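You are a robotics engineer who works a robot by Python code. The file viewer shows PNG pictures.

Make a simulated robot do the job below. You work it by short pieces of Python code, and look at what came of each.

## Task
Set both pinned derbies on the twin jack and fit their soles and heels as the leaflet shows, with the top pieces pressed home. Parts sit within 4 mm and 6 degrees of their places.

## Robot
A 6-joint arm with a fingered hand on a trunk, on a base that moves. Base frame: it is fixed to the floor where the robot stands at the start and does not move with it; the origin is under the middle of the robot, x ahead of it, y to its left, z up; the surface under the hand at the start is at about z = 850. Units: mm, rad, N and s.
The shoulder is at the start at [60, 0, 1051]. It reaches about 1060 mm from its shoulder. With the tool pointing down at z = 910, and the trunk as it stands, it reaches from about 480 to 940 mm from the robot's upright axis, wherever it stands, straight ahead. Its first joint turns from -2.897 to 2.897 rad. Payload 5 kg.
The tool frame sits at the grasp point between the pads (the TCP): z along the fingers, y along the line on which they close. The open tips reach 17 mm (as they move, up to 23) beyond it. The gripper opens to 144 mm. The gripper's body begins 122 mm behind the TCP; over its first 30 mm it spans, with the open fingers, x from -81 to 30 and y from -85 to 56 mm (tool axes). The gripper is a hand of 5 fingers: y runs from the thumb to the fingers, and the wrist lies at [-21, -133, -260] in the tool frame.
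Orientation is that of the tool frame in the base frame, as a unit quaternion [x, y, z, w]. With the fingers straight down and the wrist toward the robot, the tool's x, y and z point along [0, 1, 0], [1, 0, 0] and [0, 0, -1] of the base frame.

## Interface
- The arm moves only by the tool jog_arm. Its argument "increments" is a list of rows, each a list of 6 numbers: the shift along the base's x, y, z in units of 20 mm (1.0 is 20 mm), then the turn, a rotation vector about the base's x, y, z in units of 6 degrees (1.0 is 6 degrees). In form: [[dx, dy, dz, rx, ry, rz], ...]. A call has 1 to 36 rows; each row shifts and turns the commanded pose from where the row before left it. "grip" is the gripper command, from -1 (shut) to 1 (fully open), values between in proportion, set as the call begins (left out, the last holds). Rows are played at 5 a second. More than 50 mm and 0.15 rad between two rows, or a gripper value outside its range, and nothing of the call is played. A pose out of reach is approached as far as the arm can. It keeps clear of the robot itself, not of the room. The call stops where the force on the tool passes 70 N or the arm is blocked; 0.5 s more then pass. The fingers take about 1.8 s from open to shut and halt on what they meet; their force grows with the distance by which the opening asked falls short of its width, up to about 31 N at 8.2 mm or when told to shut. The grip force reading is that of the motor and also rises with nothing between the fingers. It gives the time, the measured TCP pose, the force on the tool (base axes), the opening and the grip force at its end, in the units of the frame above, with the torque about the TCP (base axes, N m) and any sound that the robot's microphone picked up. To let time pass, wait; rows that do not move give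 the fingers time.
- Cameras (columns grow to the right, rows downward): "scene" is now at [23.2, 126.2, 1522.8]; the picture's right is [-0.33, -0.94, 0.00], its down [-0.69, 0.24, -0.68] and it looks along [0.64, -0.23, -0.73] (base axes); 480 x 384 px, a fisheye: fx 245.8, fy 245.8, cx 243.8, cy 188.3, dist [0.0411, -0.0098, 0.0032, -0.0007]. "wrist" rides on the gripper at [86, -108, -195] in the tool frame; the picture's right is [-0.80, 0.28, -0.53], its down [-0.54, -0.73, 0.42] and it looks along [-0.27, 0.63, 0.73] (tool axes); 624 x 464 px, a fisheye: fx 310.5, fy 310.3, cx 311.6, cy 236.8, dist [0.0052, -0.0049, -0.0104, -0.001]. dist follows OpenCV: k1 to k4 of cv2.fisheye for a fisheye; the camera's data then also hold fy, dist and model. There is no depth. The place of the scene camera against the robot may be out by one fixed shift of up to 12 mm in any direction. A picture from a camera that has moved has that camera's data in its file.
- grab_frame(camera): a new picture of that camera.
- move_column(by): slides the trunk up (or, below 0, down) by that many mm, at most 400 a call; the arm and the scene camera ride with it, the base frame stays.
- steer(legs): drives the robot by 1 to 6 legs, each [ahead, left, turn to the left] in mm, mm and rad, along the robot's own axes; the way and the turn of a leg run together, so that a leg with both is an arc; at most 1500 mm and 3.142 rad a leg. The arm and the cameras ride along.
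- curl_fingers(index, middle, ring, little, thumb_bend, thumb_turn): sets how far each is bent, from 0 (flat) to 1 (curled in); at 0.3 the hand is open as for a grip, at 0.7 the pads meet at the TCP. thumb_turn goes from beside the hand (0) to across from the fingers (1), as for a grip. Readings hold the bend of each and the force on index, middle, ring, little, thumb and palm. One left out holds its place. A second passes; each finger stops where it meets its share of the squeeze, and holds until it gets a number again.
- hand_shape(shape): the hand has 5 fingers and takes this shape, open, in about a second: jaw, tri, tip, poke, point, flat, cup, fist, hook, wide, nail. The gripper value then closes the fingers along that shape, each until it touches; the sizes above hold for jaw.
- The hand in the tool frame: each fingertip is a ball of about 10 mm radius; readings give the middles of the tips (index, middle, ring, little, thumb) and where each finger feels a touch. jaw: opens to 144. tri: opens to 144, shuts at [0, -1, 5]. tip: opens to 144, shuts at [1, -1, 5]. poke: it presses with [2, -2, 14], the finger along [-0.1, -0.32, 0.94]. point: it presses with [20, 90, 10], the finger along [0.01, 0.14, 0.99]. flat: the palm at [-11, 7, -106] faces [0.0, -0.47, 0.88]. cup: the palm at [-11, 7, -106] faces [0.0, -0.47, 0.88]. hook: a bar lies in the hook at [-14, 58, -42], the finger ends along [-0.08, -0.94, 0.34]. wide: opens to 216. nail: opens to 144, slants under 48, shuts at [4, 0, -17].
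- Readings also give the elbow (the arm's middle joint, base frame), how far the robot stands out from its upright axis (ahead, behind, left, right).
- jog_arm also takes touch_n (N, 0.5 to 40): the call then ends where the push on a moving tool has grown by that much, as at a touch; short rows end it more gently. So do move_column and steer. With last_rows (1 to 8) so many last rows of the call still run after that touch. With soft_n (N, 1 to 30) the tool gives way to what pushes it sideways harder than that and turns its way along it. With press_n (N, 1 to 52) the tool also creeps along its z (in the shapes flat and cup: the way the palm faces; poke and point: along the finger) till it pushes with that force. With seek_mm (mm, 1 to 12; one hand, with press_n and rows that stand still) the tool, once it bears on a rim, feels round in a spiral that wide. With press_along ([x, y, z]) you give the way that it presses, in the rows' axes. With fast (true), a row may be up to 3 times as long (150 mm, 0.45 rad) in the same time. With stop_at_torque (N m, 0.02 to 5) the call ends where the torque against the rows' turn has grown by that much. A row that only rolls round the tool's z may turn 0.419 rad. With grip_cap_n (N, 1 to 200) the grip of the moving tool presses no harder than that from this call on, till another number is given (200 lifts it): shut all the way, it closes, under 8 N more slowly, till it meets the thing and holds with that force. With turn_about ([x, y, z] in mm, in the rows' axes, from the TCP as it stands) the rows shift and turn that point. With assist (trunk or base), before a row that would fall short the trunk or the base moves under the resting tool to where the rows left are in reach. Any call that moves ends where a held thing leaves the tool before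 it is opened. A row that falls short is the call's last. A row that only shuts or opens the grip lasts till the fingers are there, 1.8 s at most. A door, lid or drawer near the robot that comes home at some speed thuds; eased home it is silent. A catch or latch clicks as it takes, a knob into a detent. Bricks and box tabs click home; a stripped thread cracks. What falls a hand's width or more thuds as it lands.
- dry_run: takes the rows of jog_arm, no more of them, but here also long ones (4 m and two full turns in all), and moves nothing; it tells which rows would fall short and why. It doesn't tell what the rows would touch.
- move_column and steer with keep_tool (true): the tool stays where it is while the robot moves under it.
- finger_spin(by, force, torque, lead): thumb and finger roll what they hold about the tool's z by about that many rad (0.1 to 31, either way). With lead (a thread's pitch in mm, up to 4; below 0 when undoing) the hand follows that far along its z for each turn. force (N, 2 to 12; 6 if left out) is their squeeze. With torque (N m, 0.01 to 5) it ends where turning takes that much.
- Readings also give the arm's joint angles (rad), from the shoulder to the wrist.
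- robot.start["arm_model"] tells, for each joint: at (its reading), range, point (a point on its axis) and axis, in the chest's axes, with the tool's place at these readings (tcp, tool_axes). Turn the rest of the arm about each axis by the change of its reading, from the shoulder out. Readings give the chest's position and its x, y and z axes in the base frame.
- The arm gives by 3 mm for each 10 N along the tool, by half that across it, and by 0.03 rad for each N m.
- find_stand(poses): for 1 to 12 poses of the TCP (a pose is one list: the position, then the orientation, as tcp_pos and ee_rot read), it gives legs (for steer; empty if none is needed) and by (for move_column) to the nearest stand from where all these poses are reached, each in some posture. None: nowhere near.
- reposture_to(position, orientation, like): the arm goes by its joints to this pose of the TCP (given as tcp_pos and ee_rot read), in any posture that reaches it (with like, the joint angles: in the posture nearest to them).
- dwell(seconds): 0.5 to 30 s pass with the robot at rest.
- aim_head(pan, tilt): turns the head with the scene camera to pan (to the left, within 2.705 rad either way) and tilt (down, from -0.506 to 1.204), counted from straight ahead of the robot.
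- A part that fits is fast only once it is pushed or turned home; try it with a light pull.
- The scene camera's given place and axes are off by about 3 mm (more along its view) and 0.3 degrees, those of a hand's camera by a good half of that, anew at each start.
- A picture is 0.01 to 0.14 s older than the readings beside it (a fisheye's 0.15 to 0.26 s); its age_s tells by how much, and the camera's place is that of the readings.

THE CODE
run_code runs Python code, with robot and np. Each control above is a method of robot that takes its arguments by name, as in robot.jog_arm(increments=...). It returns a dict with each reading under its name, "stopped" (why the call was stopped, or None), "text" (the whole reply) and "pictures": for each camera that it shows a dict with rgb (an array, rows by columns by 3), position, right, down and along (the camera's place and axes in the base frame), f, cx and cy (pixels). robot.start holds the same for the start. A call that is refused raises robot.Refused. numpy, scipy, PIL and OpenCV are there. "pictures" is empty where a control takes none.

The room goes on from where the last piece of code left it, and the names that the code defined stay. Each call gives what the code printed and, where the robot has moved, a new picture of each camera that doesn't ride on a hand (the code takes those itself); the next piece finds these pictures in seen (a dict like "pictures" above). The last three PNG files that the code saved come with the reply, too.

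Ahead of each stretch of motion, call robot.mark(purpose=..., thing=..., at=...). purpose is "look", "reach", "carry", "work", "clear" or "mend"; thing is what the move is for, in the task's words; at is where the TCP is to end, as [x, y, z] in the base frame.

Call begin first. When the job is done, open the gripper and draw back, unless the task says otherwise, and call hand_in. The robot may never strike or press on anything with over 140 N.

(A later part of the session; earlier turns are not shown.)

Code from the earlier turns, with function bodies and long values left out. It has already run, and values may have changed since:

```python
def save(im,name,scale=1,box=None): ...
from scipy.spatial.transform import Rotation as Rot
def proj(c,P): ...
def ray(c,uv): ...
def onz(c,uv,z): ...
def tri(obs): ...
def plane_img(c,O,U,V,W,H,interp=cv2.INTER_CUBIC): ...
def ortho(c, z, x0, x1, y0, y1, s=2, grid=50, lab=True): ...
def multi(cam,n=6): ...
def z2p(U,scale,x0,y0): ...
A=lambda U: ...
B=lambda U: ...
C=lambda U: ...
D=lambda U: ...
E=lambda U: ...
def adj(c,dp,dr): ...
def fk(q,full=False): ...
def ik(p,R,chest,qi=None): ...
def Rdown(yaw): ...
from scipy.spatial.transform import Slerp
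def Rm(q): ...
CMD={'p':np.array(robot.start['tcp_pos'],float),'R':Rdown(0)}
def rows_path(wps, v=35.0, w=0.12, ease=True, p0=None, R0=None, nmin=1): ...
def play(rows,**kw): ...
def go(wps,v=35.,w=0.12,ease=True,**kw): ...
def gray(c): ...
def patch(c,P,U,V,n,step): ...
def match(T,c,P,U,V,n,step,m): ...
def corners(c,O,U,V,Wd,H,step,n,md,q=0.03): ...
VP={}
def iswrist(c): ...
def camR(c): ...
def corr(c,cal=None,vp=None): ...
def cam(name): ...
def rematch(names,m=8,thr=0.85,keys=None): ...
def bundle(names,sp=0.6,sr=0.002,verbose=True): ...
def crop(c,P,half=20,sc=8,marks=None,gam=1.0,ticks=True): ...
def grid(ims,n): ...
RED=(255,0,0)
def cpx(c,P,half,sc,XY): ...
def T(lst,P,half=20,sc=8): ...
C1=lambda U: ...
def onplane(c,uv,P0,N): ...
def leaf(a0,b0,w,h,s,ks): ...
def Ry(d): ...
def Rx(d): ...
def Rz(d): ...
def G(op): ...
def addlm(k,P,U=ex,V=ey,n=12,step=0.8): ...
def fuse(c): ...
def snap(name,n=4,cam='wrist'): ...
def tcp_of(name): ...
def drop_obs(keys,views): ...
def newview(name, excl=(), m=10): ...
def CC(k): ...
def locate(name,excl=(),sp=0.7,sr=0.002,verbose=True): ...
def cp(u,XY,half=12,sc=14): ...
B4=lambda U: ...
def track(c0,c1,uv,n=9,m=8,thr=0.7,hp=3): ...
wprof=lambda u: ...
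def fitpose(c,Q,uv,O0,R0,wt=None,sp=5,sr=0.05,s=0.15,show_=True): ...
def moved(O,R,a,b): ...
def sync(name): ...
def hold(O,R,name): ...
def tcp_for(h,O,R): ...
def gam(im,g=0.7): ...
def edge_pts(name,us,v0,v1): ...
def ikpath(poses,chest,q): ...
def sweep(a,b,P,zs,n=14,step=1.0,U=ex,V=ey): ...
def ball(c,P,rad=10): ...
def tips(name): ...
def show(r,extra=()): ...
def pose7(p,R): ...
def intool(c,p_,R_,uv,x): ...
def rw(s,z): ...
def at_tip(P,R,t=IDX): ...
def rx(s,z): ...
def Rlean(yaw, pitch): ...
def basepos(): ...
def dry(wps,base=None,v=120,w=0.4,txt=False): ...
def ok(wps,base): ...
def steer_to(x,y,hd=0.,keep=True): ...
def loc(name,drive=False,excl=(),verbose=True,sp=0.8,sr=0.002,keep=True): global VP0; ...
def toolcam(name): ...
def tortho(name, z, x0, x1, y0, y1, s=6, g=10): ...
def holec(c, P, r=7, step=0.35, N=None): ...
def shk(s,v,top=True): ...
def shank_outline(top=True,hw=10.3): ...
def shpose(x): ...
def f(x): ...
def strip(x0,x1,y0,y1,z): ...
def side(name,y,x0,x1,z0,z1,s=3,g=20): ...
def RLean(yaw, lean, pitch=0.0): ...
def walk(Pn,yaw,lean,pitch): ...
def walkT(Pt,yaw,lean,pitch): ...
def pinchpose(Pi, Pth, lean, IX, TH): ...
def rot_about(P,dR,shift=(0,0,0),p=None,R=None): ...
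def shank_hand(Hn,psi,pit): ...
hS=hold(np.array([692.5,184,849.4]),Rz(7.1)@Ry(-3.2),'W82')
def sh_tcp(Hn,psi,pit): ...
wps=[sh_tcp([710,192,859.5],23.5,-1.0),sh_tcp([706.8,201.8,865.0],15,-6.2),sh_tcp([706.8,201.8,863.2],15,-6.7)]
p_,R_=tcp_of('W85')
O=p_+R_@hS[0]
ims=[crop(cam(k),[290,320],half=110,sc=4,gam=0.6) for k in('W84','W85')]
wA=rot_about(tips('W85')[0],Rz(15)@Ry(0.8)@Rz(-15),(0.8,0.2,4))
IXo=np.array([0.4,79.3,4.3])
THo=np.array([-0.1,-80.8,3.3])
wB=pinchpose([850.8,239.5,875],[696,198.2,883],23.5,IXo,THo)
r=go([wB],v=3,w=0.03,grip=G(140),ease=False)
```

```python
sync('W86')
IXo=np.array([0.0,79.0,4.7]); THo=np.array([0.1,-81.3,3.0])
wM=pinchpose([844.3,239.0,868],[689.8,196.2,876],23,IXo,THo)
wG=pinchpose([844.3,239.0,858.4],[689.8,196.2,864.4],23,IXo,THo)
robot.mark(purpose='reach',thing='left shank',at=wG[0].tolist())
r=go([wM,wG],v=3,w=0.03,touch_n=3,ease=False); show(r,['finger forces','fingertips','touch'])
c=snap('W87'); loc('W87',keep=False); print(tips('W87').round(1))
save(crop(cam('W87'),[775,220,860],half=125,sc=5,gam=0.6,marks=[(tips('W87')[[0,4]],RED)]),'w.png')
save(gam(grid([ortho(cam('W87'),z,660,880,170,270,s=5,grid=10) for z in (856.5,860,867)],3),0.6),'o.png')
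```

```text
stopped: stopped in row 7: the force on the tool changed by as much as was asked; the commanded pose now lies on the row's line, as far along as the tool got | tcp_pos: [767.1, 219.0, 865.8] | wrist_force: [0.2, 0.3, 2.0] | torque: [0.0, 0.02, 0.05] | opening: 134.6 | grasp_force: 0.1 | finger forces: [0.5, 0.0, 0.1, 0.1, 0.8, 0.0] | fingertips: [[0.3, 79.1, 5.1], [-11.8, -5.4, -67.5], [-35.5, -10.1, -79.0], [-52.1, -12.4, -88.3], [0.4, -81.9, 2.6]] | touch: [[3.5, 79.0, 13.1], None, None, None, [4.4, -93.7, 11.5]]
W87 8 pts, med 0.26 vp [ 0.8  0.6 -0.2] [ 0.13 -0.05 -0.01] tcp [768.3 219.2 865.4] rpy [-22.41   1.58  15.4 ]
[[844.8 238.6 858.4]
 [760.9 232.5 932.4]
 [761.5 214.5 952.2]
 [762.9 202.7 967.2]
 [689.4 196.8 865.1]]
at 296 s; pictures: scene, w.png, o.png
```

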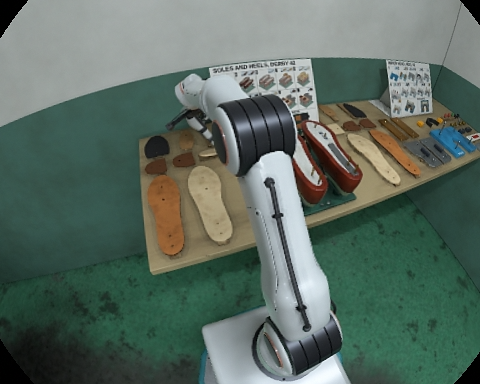

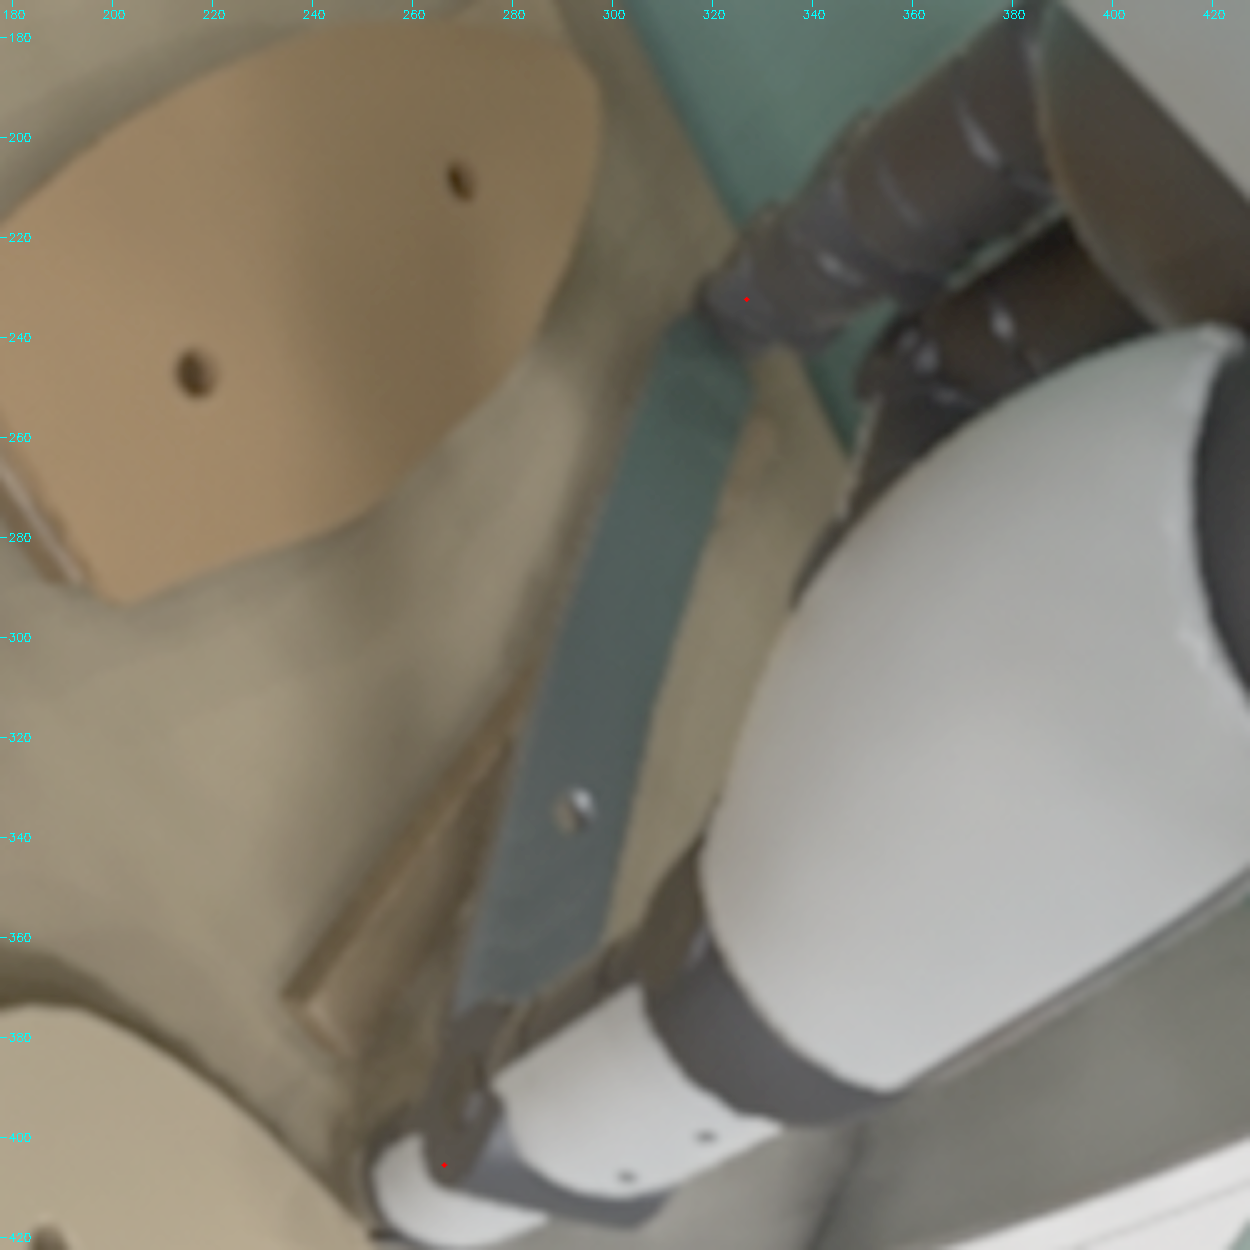

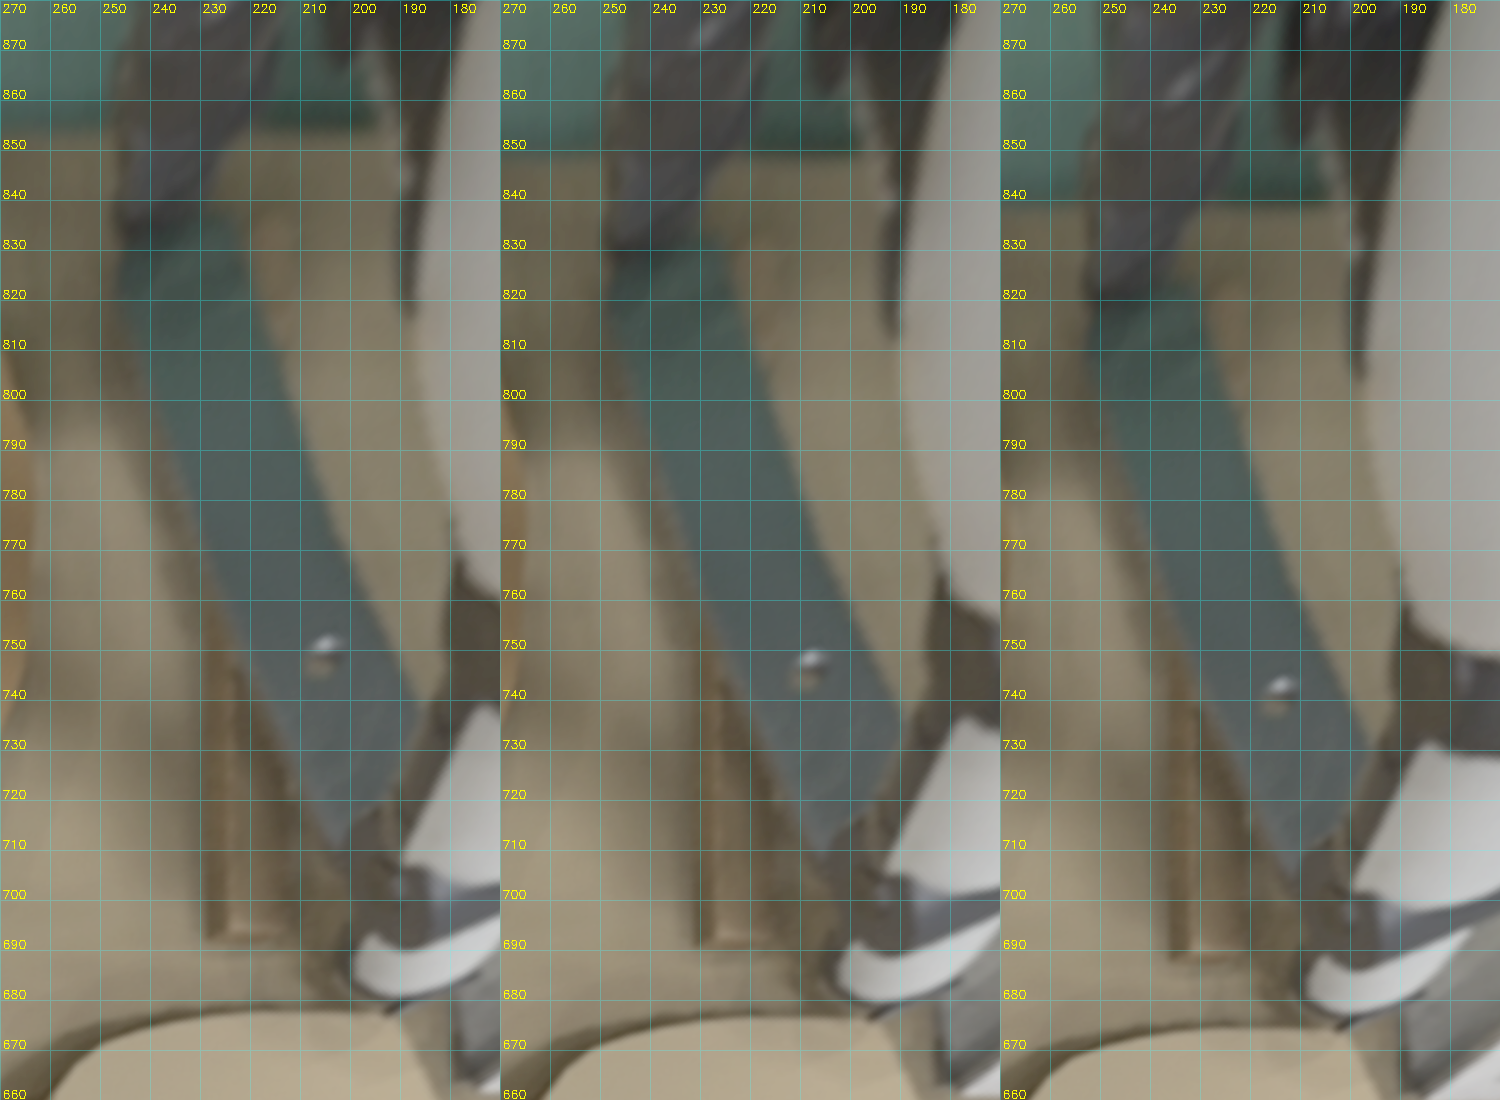

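```python
sync('W87')
rows=np.vstack([[0.6/20,0.15/20,0.2/20,0,0,0],np.zeros((5,6))])
r=play(rows,grip=G(124),grip_cap_n=8); show(r,['finger forces','fingertips','touch'])
c=snap('W88'); loc('W88',keep=False,excl=('Lc3','Lc4')); print(tips('W88').round(1))
save(grid([crop(cam(k),[270,320],half=140,sc=3,gam=0.6) for k in('W87','W88')],2),'w.png')
```

```text
tcp_pos: [767.6, 218.3, 866.3] | wrist_force: [0.1, 0.5, 1.7] | torque: [0.0, 0.0, -0.01] | opening: 133.9 | grasp_force: 7.7 | finger forces: [8.8, 0.0, 0.0, 0.0, 8.2, 0.0] | fingertips: [[0.1, 75.6, 5.1], [-12.3, -3.3, -83.6], [-35.9, -7.1, -91.2], [-52.2, -8.0, -101.2], [-0.9, -76.4, 4.2]] | touch: [[1.9, 67.9, 2.0], None, None, None, [1.4, -68.0, 0.6]]
W88 8 pts, med 0.26 vp [1.2 0.1 0. ] [ 0.16 -0.06  0.05] tcp [768.6 218.8 866. ] rpy [-22.38   1.56  15.42]
[[841.8 237.1 859.2]
 [762.1 238.3 948. ]
 [763.9 219.1 964.2]
 [766.4 208.2 979.6]
 [695.5 196.2 864.5]]
at 297 s; pictures: scene, w.png
```

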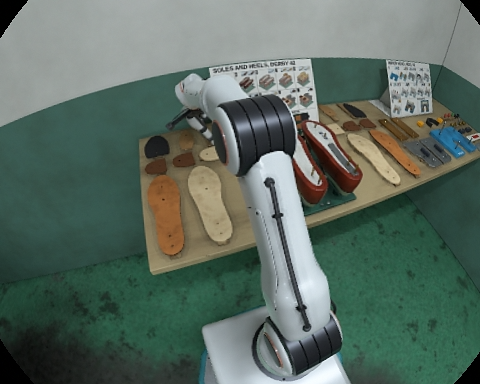

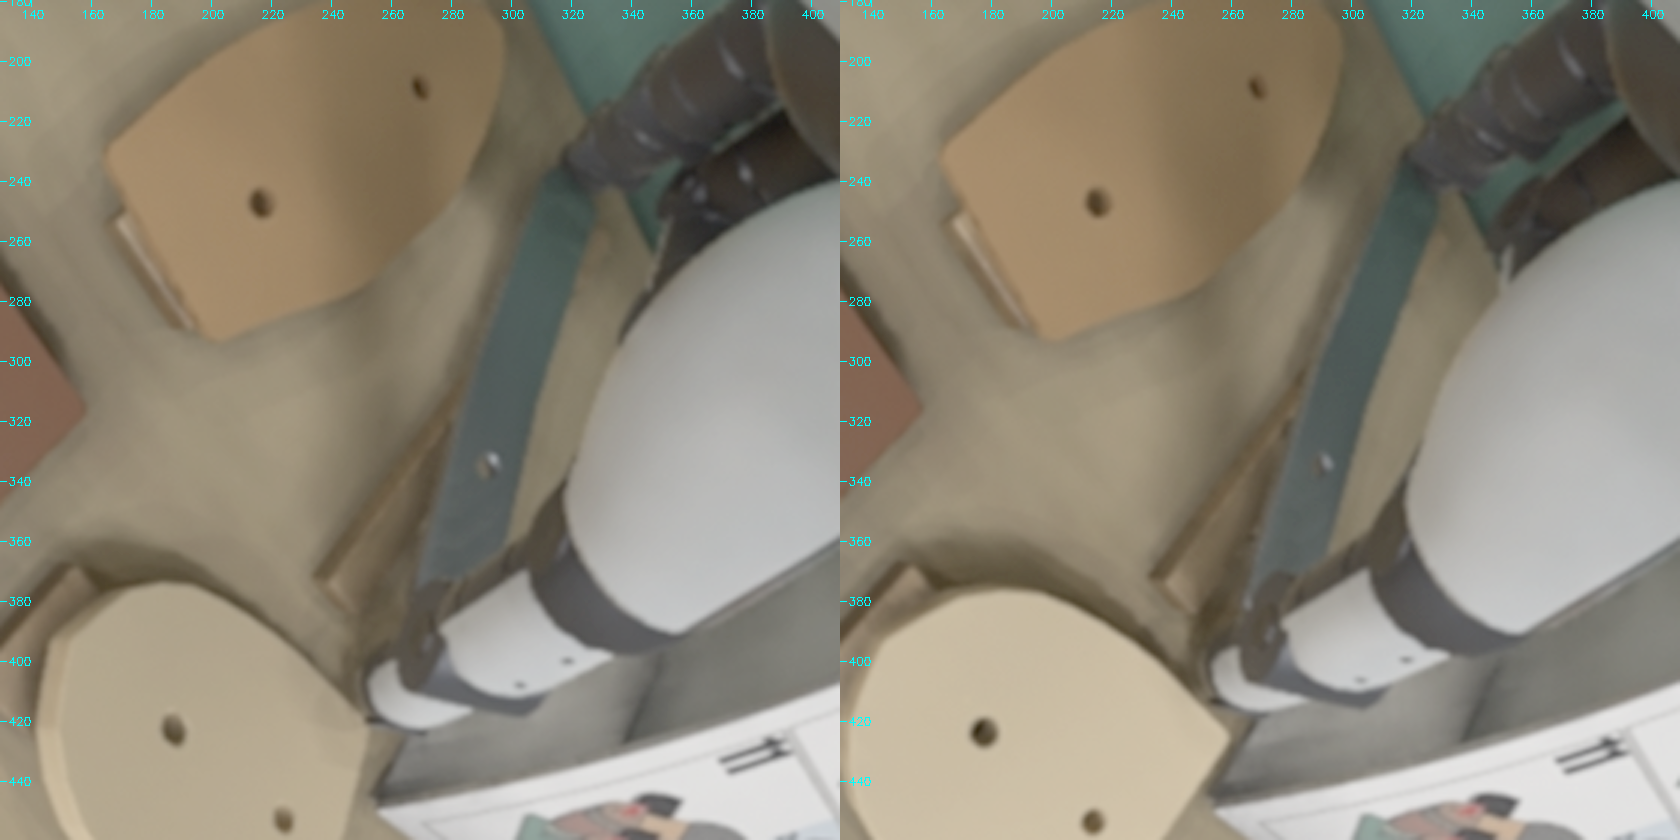

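```python
sync('W88')
robot.mark(purpose='carry',thing='left shank',at=[353,23,1001])
Rc=CMD['R'].copy()
r=go([(CMD['p']+[-0.5,1,9],Rc),(CMD['p']+[-14,10,36],Rc)],v=5); show(r,['finger forces','fingertips','touch'])
c=snap('W89'); loc('W89',keep=False)
save(grid([crop(cam(k),[305,320],half=110,sc=4,gam=0.7) for k in('W88','W89')],2),'w.png')
for ln in (22,30,36):
    Rq=RLean(0,ln,3.5)
    print(ln,[ok([([600,150,1040.],Rq),([353,23,1030.],Rq),([353,23,1000.],Rq)],b) for b in (None,(-110,221,951),(-140,221,951),(-100,100,951),(-60,0,951),(-120,0,951))])
```

```text
stopped: stopped in row 6: the held thing left the tool; the commanded pose is now the measured one | tcp_pos: [763.0, 221.0, 881.3] | wrist_force: [-0.1, -0.8, -0.5] | torque: [0.02, 0.0, 0.0] | opening: 127.9 | grasp_force: 8.0 | finger forces: [0.0, 0.1, 0.0, 0.0, 0.0, 0.0] | fingertips: [[-0.3, 70.2, 6.6], [-12.2, -4.9, -69.0], [-35.7, -9.8, -80.5], [-51.6, -11.0, -90.7], [-0.5, -69.2, 4.6]]
W89 9 pts, med 0.27 vp [0.4 1.1 1.5] [ 0.13 -0.01  0.03] tcp [764.1 221.9 882.6] rpy [-22.41   1.62  15.43]
22 ['2, 3:would meet the:29.0', 'ok', 'ok', '2, 3:would meet the:30.0', '2, 3:would meet the:30.0', 'ok']
30 ['2, 3:would meet the:54.0', 'ok', 'ok', '2, 3:would meet the:23.0', '2, 3:would meet the:10.0', 'ok']
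36 ['2, 3:would meet the:59.0', '2:would meet the:6.0', 'ok', '2, 3:would meet the:13.0', 'ok', 'ok']
at 299 s; pictures: scene, w.png
```

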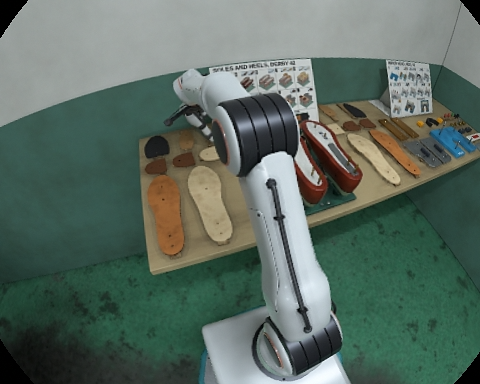

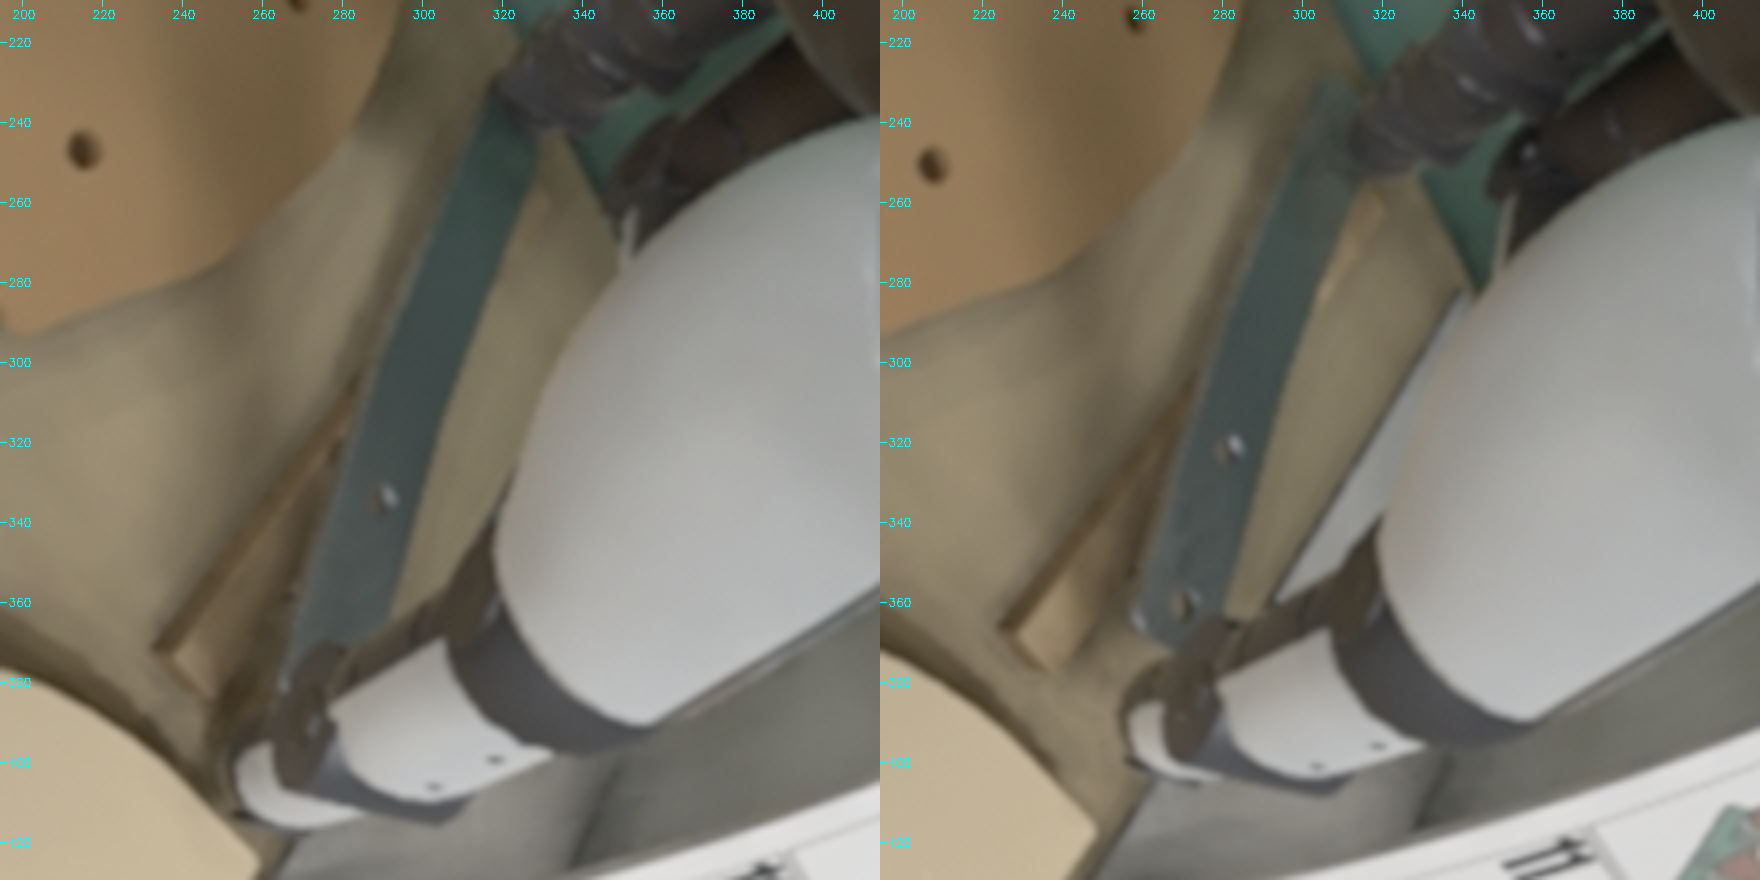

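```python
save(gam(grid([ortho(cam('W89'),z,660,880,170,270,s=5,grid=10) for z in (856.5,860,867)],3),0.6),'o.png')
print(tips('W89').round(1))
for yw in (-75,):
    print(ok([([560,170,950.],Rdown(-30)),([500,165,900.],Rdown(yw)),([500,165,846.],Rdown(yw)),([480,150,1030.],Rdown(-85)),([352,23,1030.],Rdown(-90)),([352,23,975.],Rdown(-90))],None))
```

```text
[[832.3 237.9 874.6]
 [757.3 235.6 951.2]
 [757.7 217.8 970.9]
 [759.8 207.1 986.4]
 [697.9 201.4 880.5]]
ok
at 299 s; pictures: scene, o.png
```

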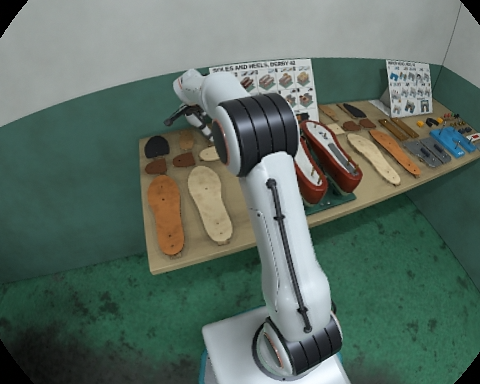

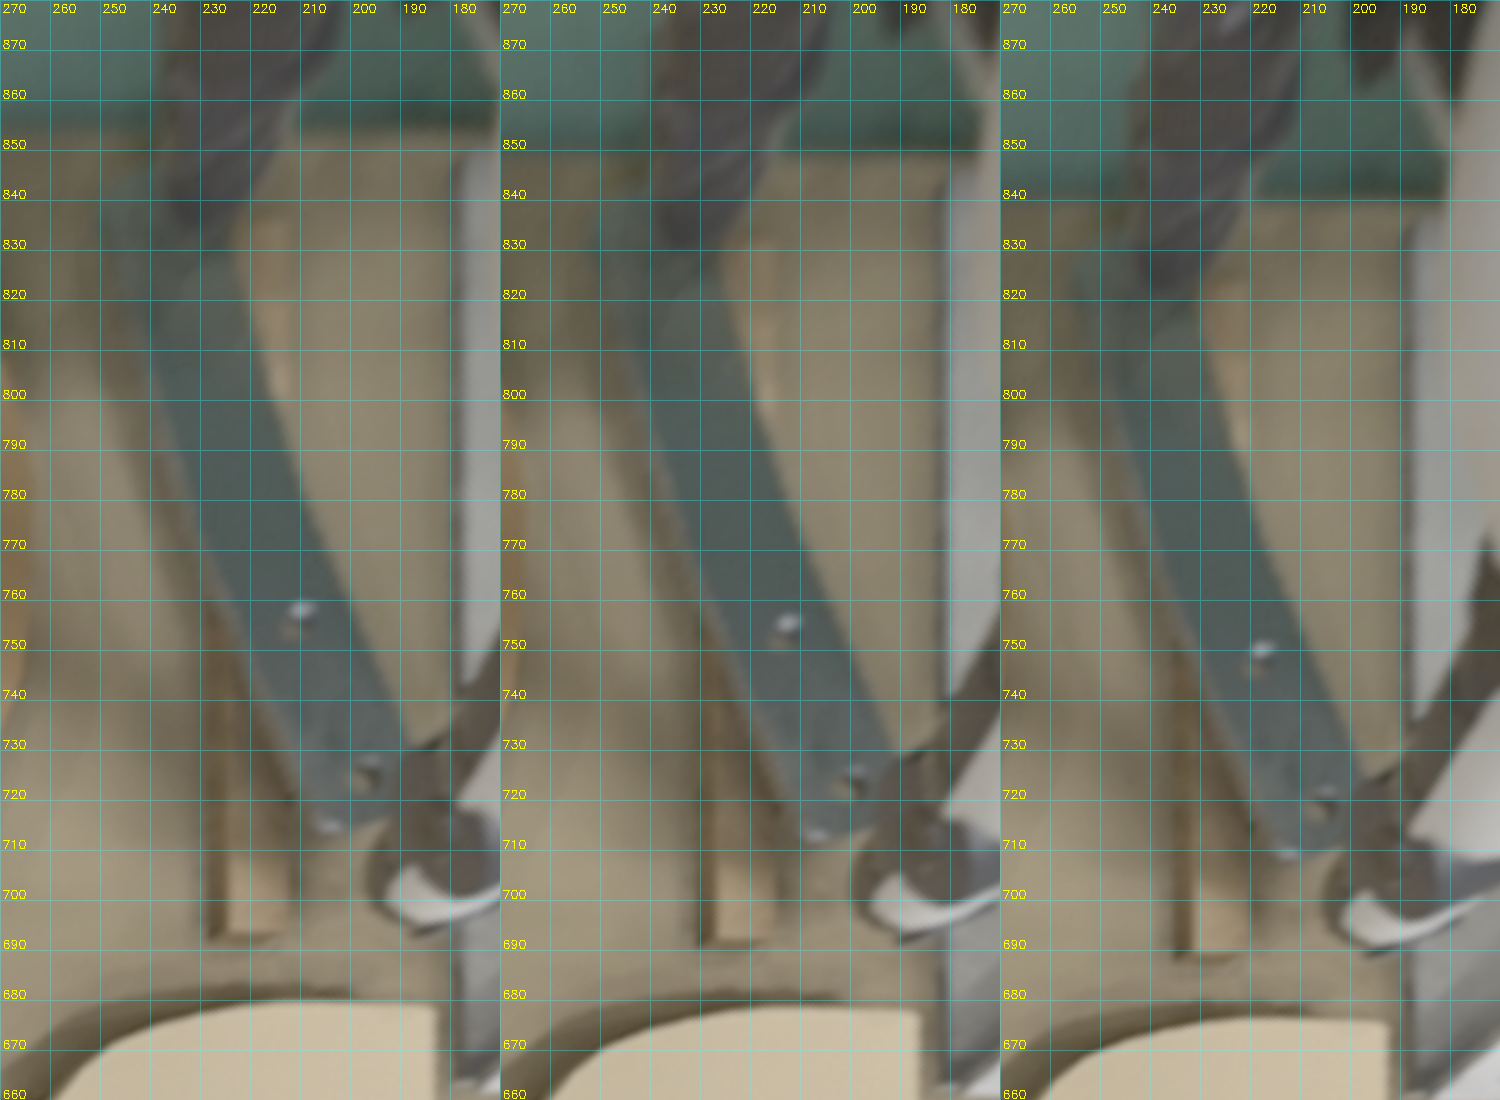

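```python
VP0=np.array([0.8,0.5,0.0,0,0,0.]); VP['W89'][2]=0.3; sync('W89')
IXh=np.array([0.0,69.5,5.8]); THh=np.array([-0.2,-70.0,3.9])
wH=pinchpose([851.2,244.4,874],[716.6,203.9,883],32.5,IXh,THh)
robot.mark(purpose='mend',thing='left shank',at=(wH[0]-[0,0,11]).tolist())
print(dry([wH]))
r=go([(CMD['p']+[4,1,2],CMD['R']),wH],v=5,w=0.04,grip=G(119)); show(r,['finger forces','fingertips'])
c=snap('W90'); loc('W90',keep=False); print(tips('W90').round(1))
save(crop(cam('W90'),[780,222,860],half=125,sc=5,gam=0.6,marks=[(tips('W90')[[0,4]],RED)]),'w.png')
save(gam(grid([ortho(cam('W90'),z,660,880,170,270,s=5,grid=10) for z in (856.5,860,866)],3),0.6),'o.png')
```

```text
every row is in reach
tcp_pos: [782.0, 226.8, 883.6] | wrist_force: [0.4, -0.4, 1.6] | torque: [0.02, 0.01, -0.01] | opening: 119.4 | grasp_force: 0.1 | finger forces: [0.0, 0.0, 0.0, 0.0, 0.0, 0.0] | fingertips: [[-0.1, 69.5, 6.1], [-12.3, -6.3, -66.8], [-34.4, -9.5, -79.0], [-50.6, -11.4, -87.4], [0.9, -71.7, 4.0]]
W90 6 pts, med 0.28 vp [ 1.4 -0.2 -0.7] [ 0.17  0.11 -0.  ] tcp [784.2 226.4 882.8] rpy [-32.44   2.89  17.02]
[[851.3 243.4 874.2]
 [773.8 249.8 946. ]
 [775.3 237.7 968.3]
 [777.  228.6 984.1]
 [715.9 204.1 882.6]]
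at 301 s; pictures: scene, w.png, o.png
```

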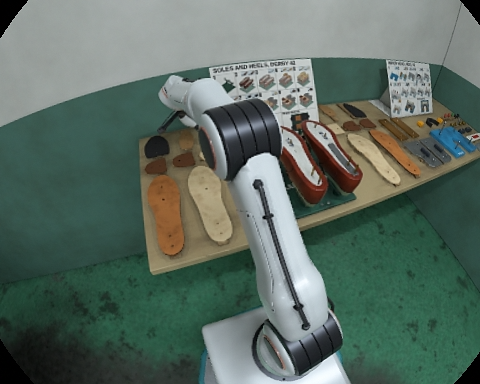

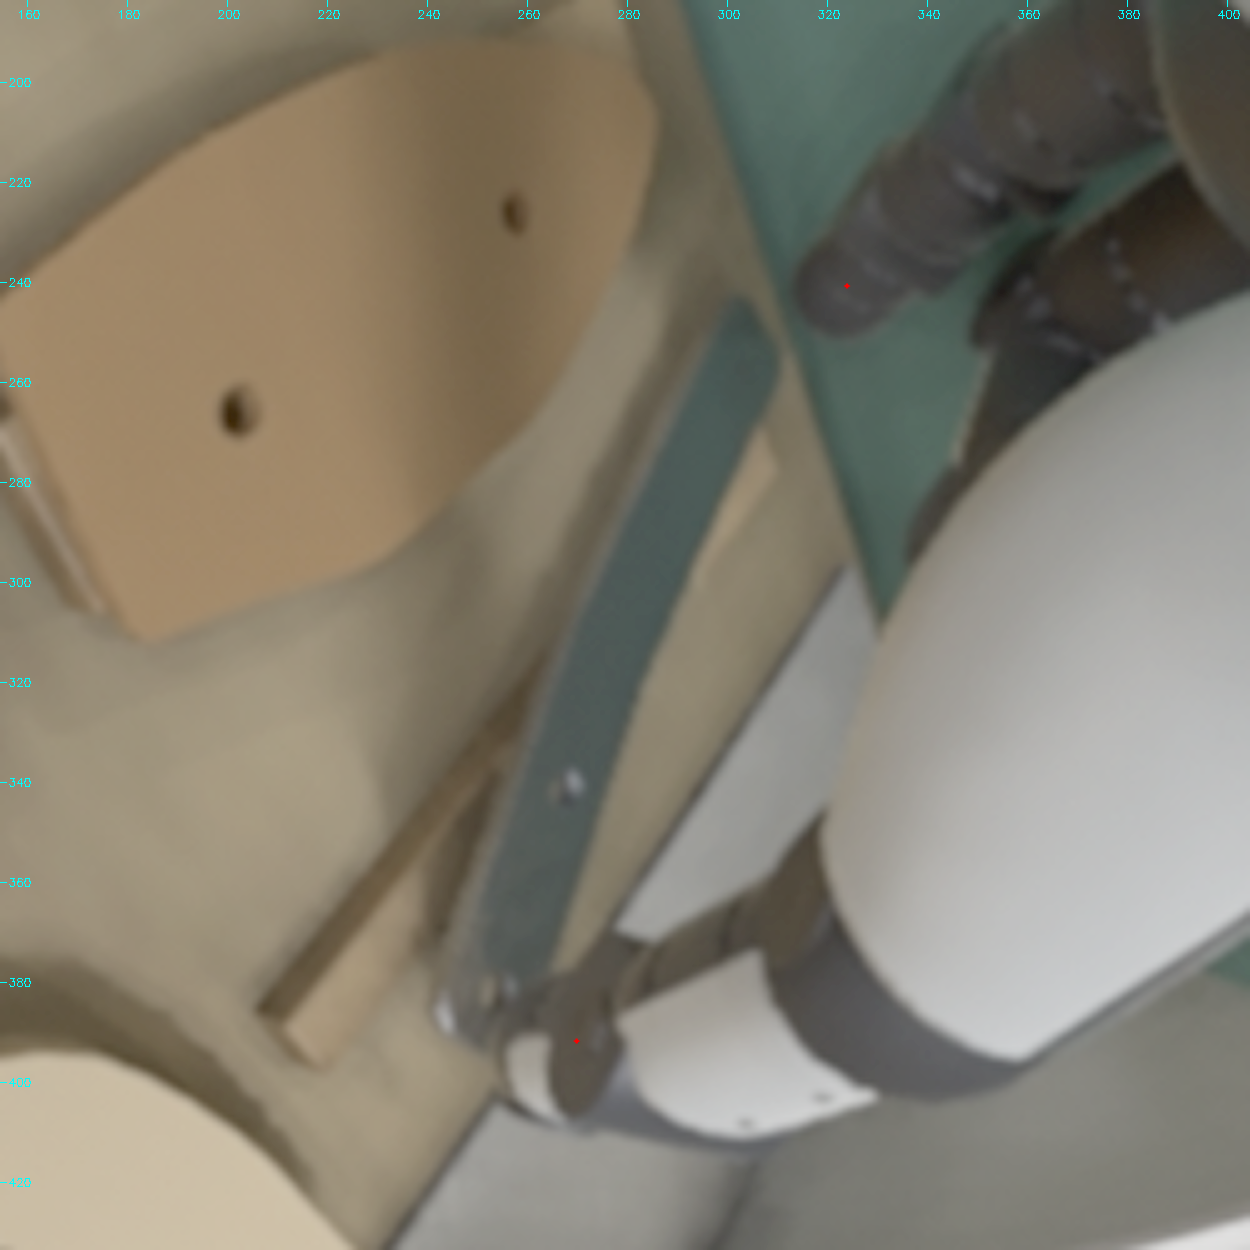

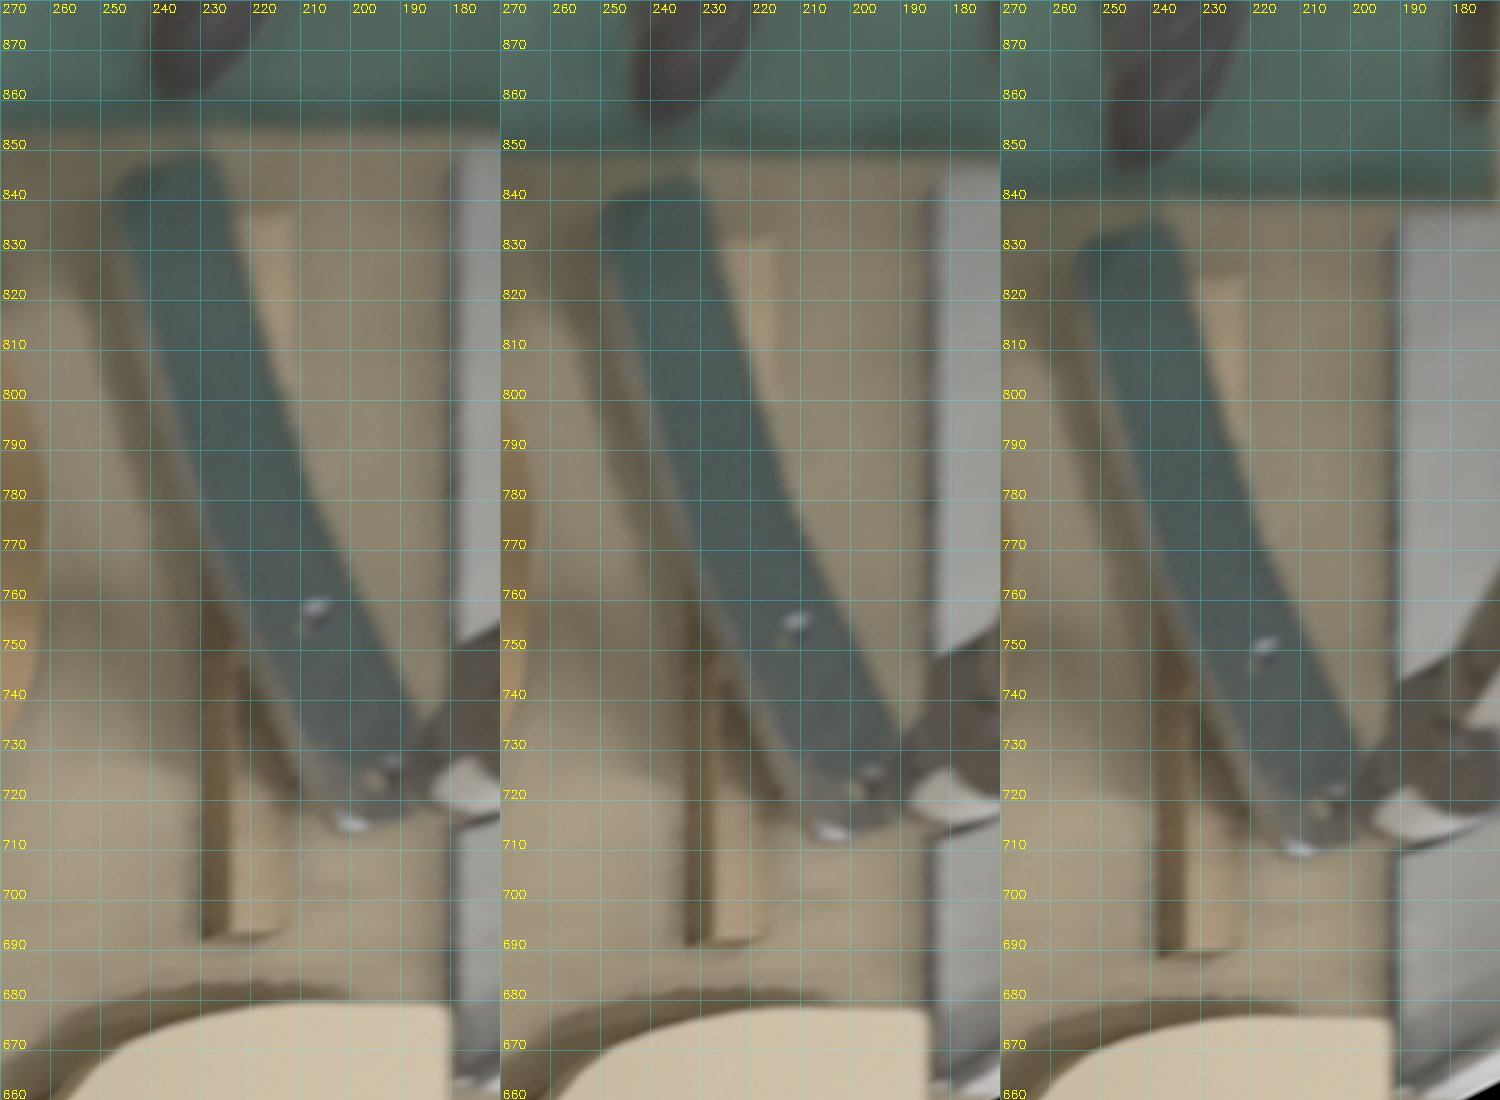

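```python
sync('W90')
r=go([(CMD['p']+[0.8,0.5,-5],CMD['R']),(CMD['p']+[0.8,0.5,-11.2],CMD['R'])],v=2.5,touch_n=3,ease=False); show(r,['finger forces','fingertips','touch'])
c=snap('W91'); loc('W91',keep=False); print(tips('W91').round(1))
save(grid([crop(cam(k),[290,320],half=110,sc=4,gam=0.6) for k in('W85','W91')],2),'w.png')
save(gam(grid([ortho(cam('W91'),z,660,880,170,270,s=5,grid=10) for z in (856.5,860,866)],3),0.6),'o.png')
```

```text
tcp_pos: [784.0, 226.7, 872.0] | wrist_force: [0.0, 0.1, 0.2] | torque: [-0.01, 0.04, -0.05] | opening: 119.4 | grasp_force: 0.1 | finger forces: [0.0, 0.0, 0.1, 0.1, 0.3, 0.0] | fingertips: [[-0.1, 69.5, 6.1], [-12.3, -6.3, -66.8], [-34.4, -9.5, -79.0], [-50.6, -11.4, -87.4], [0.9, -71.7, 4.0]]
W91 4 pts, med 0.17 vp [0.8 0.5 0.7] [ 0.14  0.1  -0.05] tcp [785.1 226.5 872.4] rpy [-32.52   2.92  17.06]
[[852.2 243.6 863.8]
 [774.7 250.1 935.6]
 [776.3 237.9 957.9]
 [777.9 228.8 973.8]
 [716.9 204.1 872.2]]
at 302 s; pictures: scene, w.png, o.png
```

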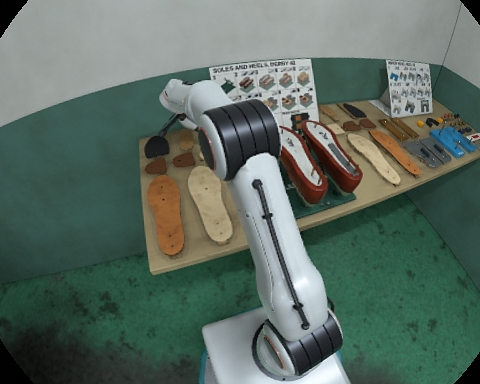

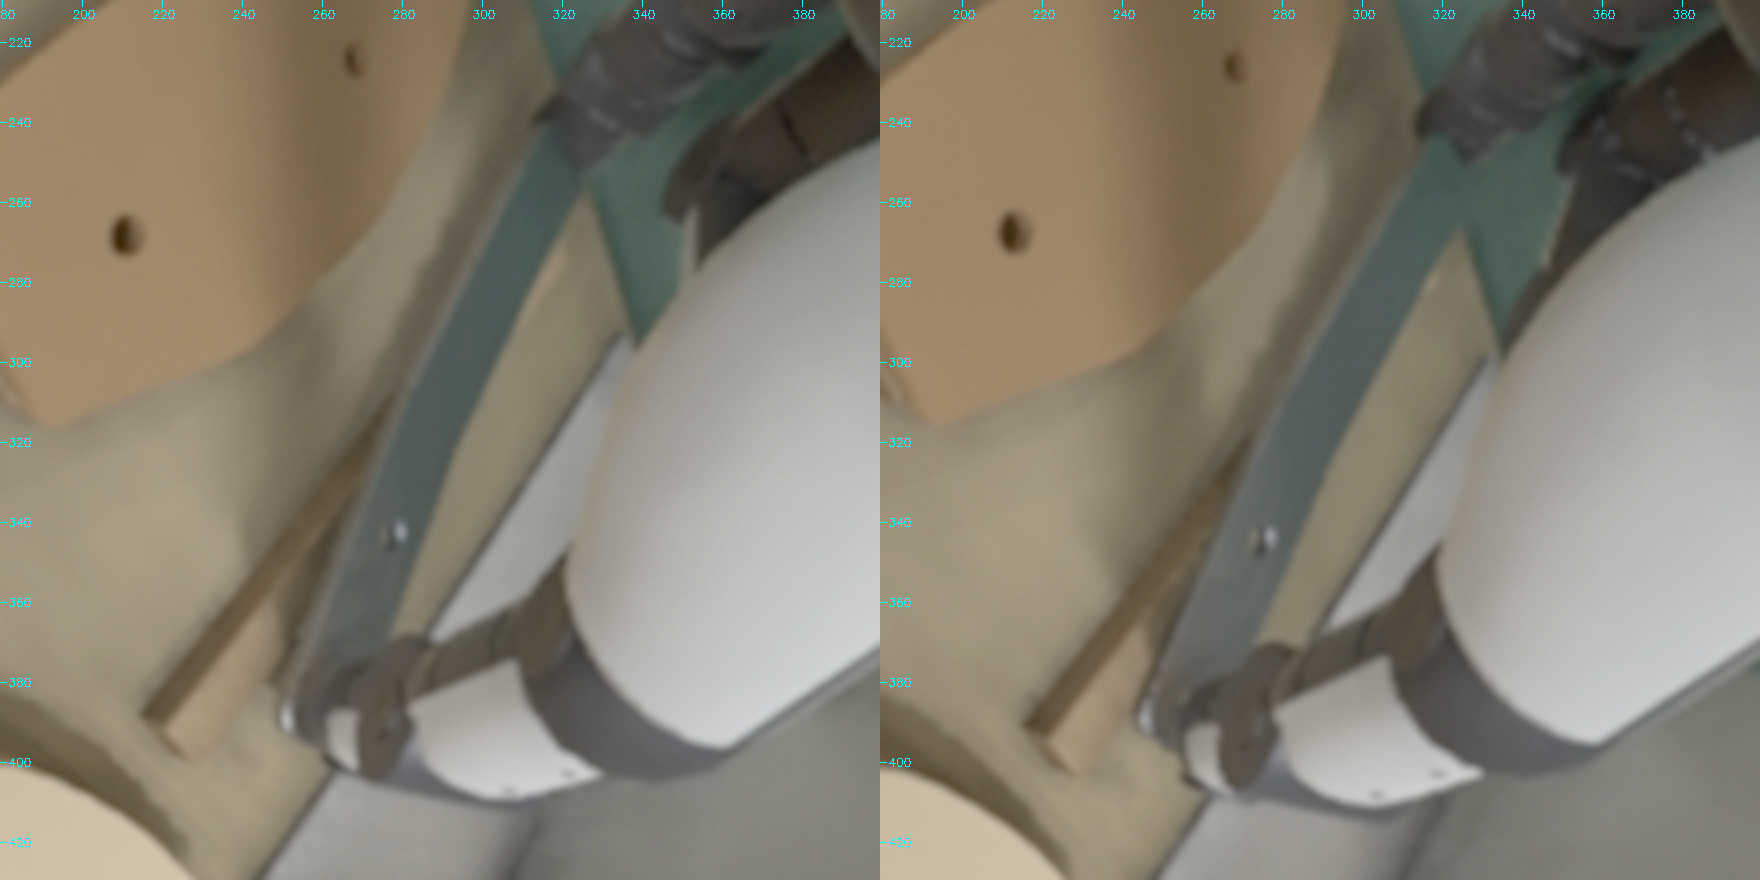

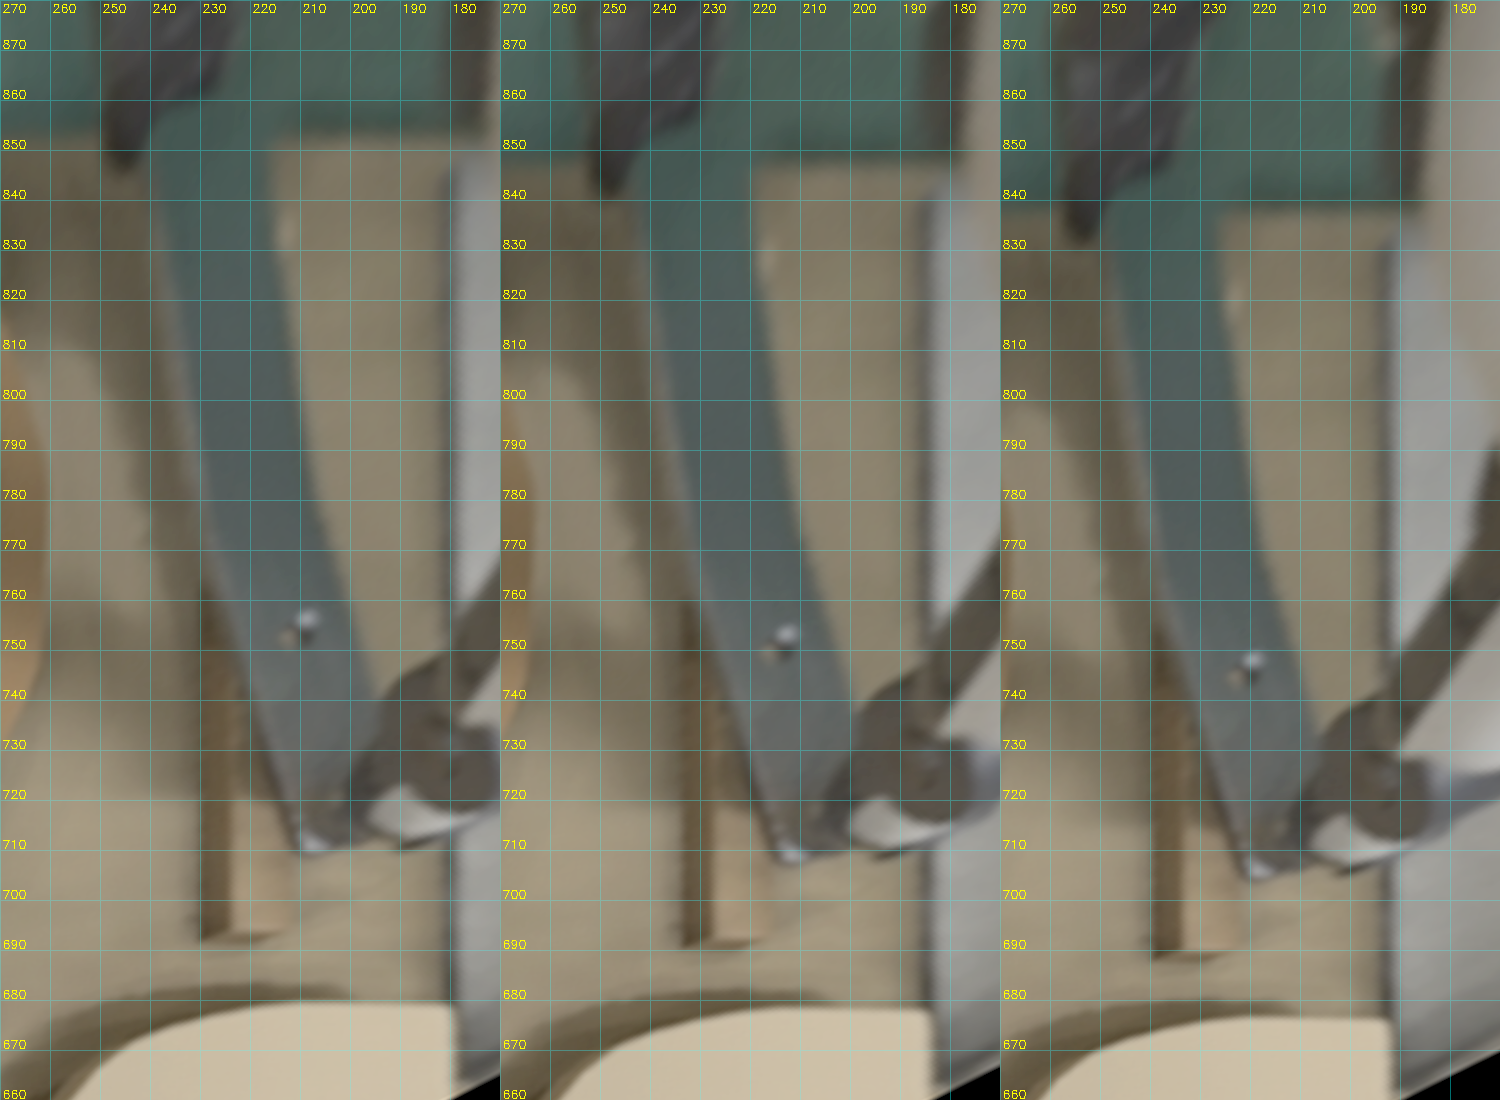

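```python
sync('W91')
wC=rot_about(tips('W91')[4],Rz(17)@Ry(-0.6)@Rz(-17),(0,0,-0.5))
r=go([wC],v=2,ease=False)
r=play(np.zeros((5,6)),grip=G(100),grip_cap_n=9); show(r,['finger forces','fingertips','touch'])
c=snap('W92'); loc('W92',keep=False); print(tips('W92').round(1))
save(grid([crop(cam(k),[290,320],half=110,sc=4,gam=0.6) for k in('W85','W92')],2),'w.png')
```

```text
tcp_pos: [784.2, 227.0, 872.7] | wrist_force: [-0.5, -0.9, 0.1] | torque: [0.02, 0.06, -0.01] | opening: 112.9 | grasp_force: 8.9 | finger forces: [8.2, 0.1, 0.0, 0.0, 8.5, 0.0] | fingertips: [[0.0, 64.7, 5.8], [-12.3, -6.3, -79.4], [-35.6, -8.8, -90.2], [-50.6, -9.4, -98.1], [0.0, -68.6, 3.3]] | touch: [[-0.3, 57.8, 2.7], None, None, None, [3.7, -75.9, 15.2]]
W92 6 pts, med 0.16 vp [ 0.9  0.2 -0. ] [ 0.15  0.1  -0.03] tcp [784.7 226.5 872.3] rpy [-32.47   2.47  17.04]
[[847.2 242.4 864.6]
 [772.2 256.4 946.1]
 [774.8 242.7 967.8]
 [777.3 234.7 982.5]
 [719.5 204.7 872.4]]
at 304 s; pictures: scene, w.png
```

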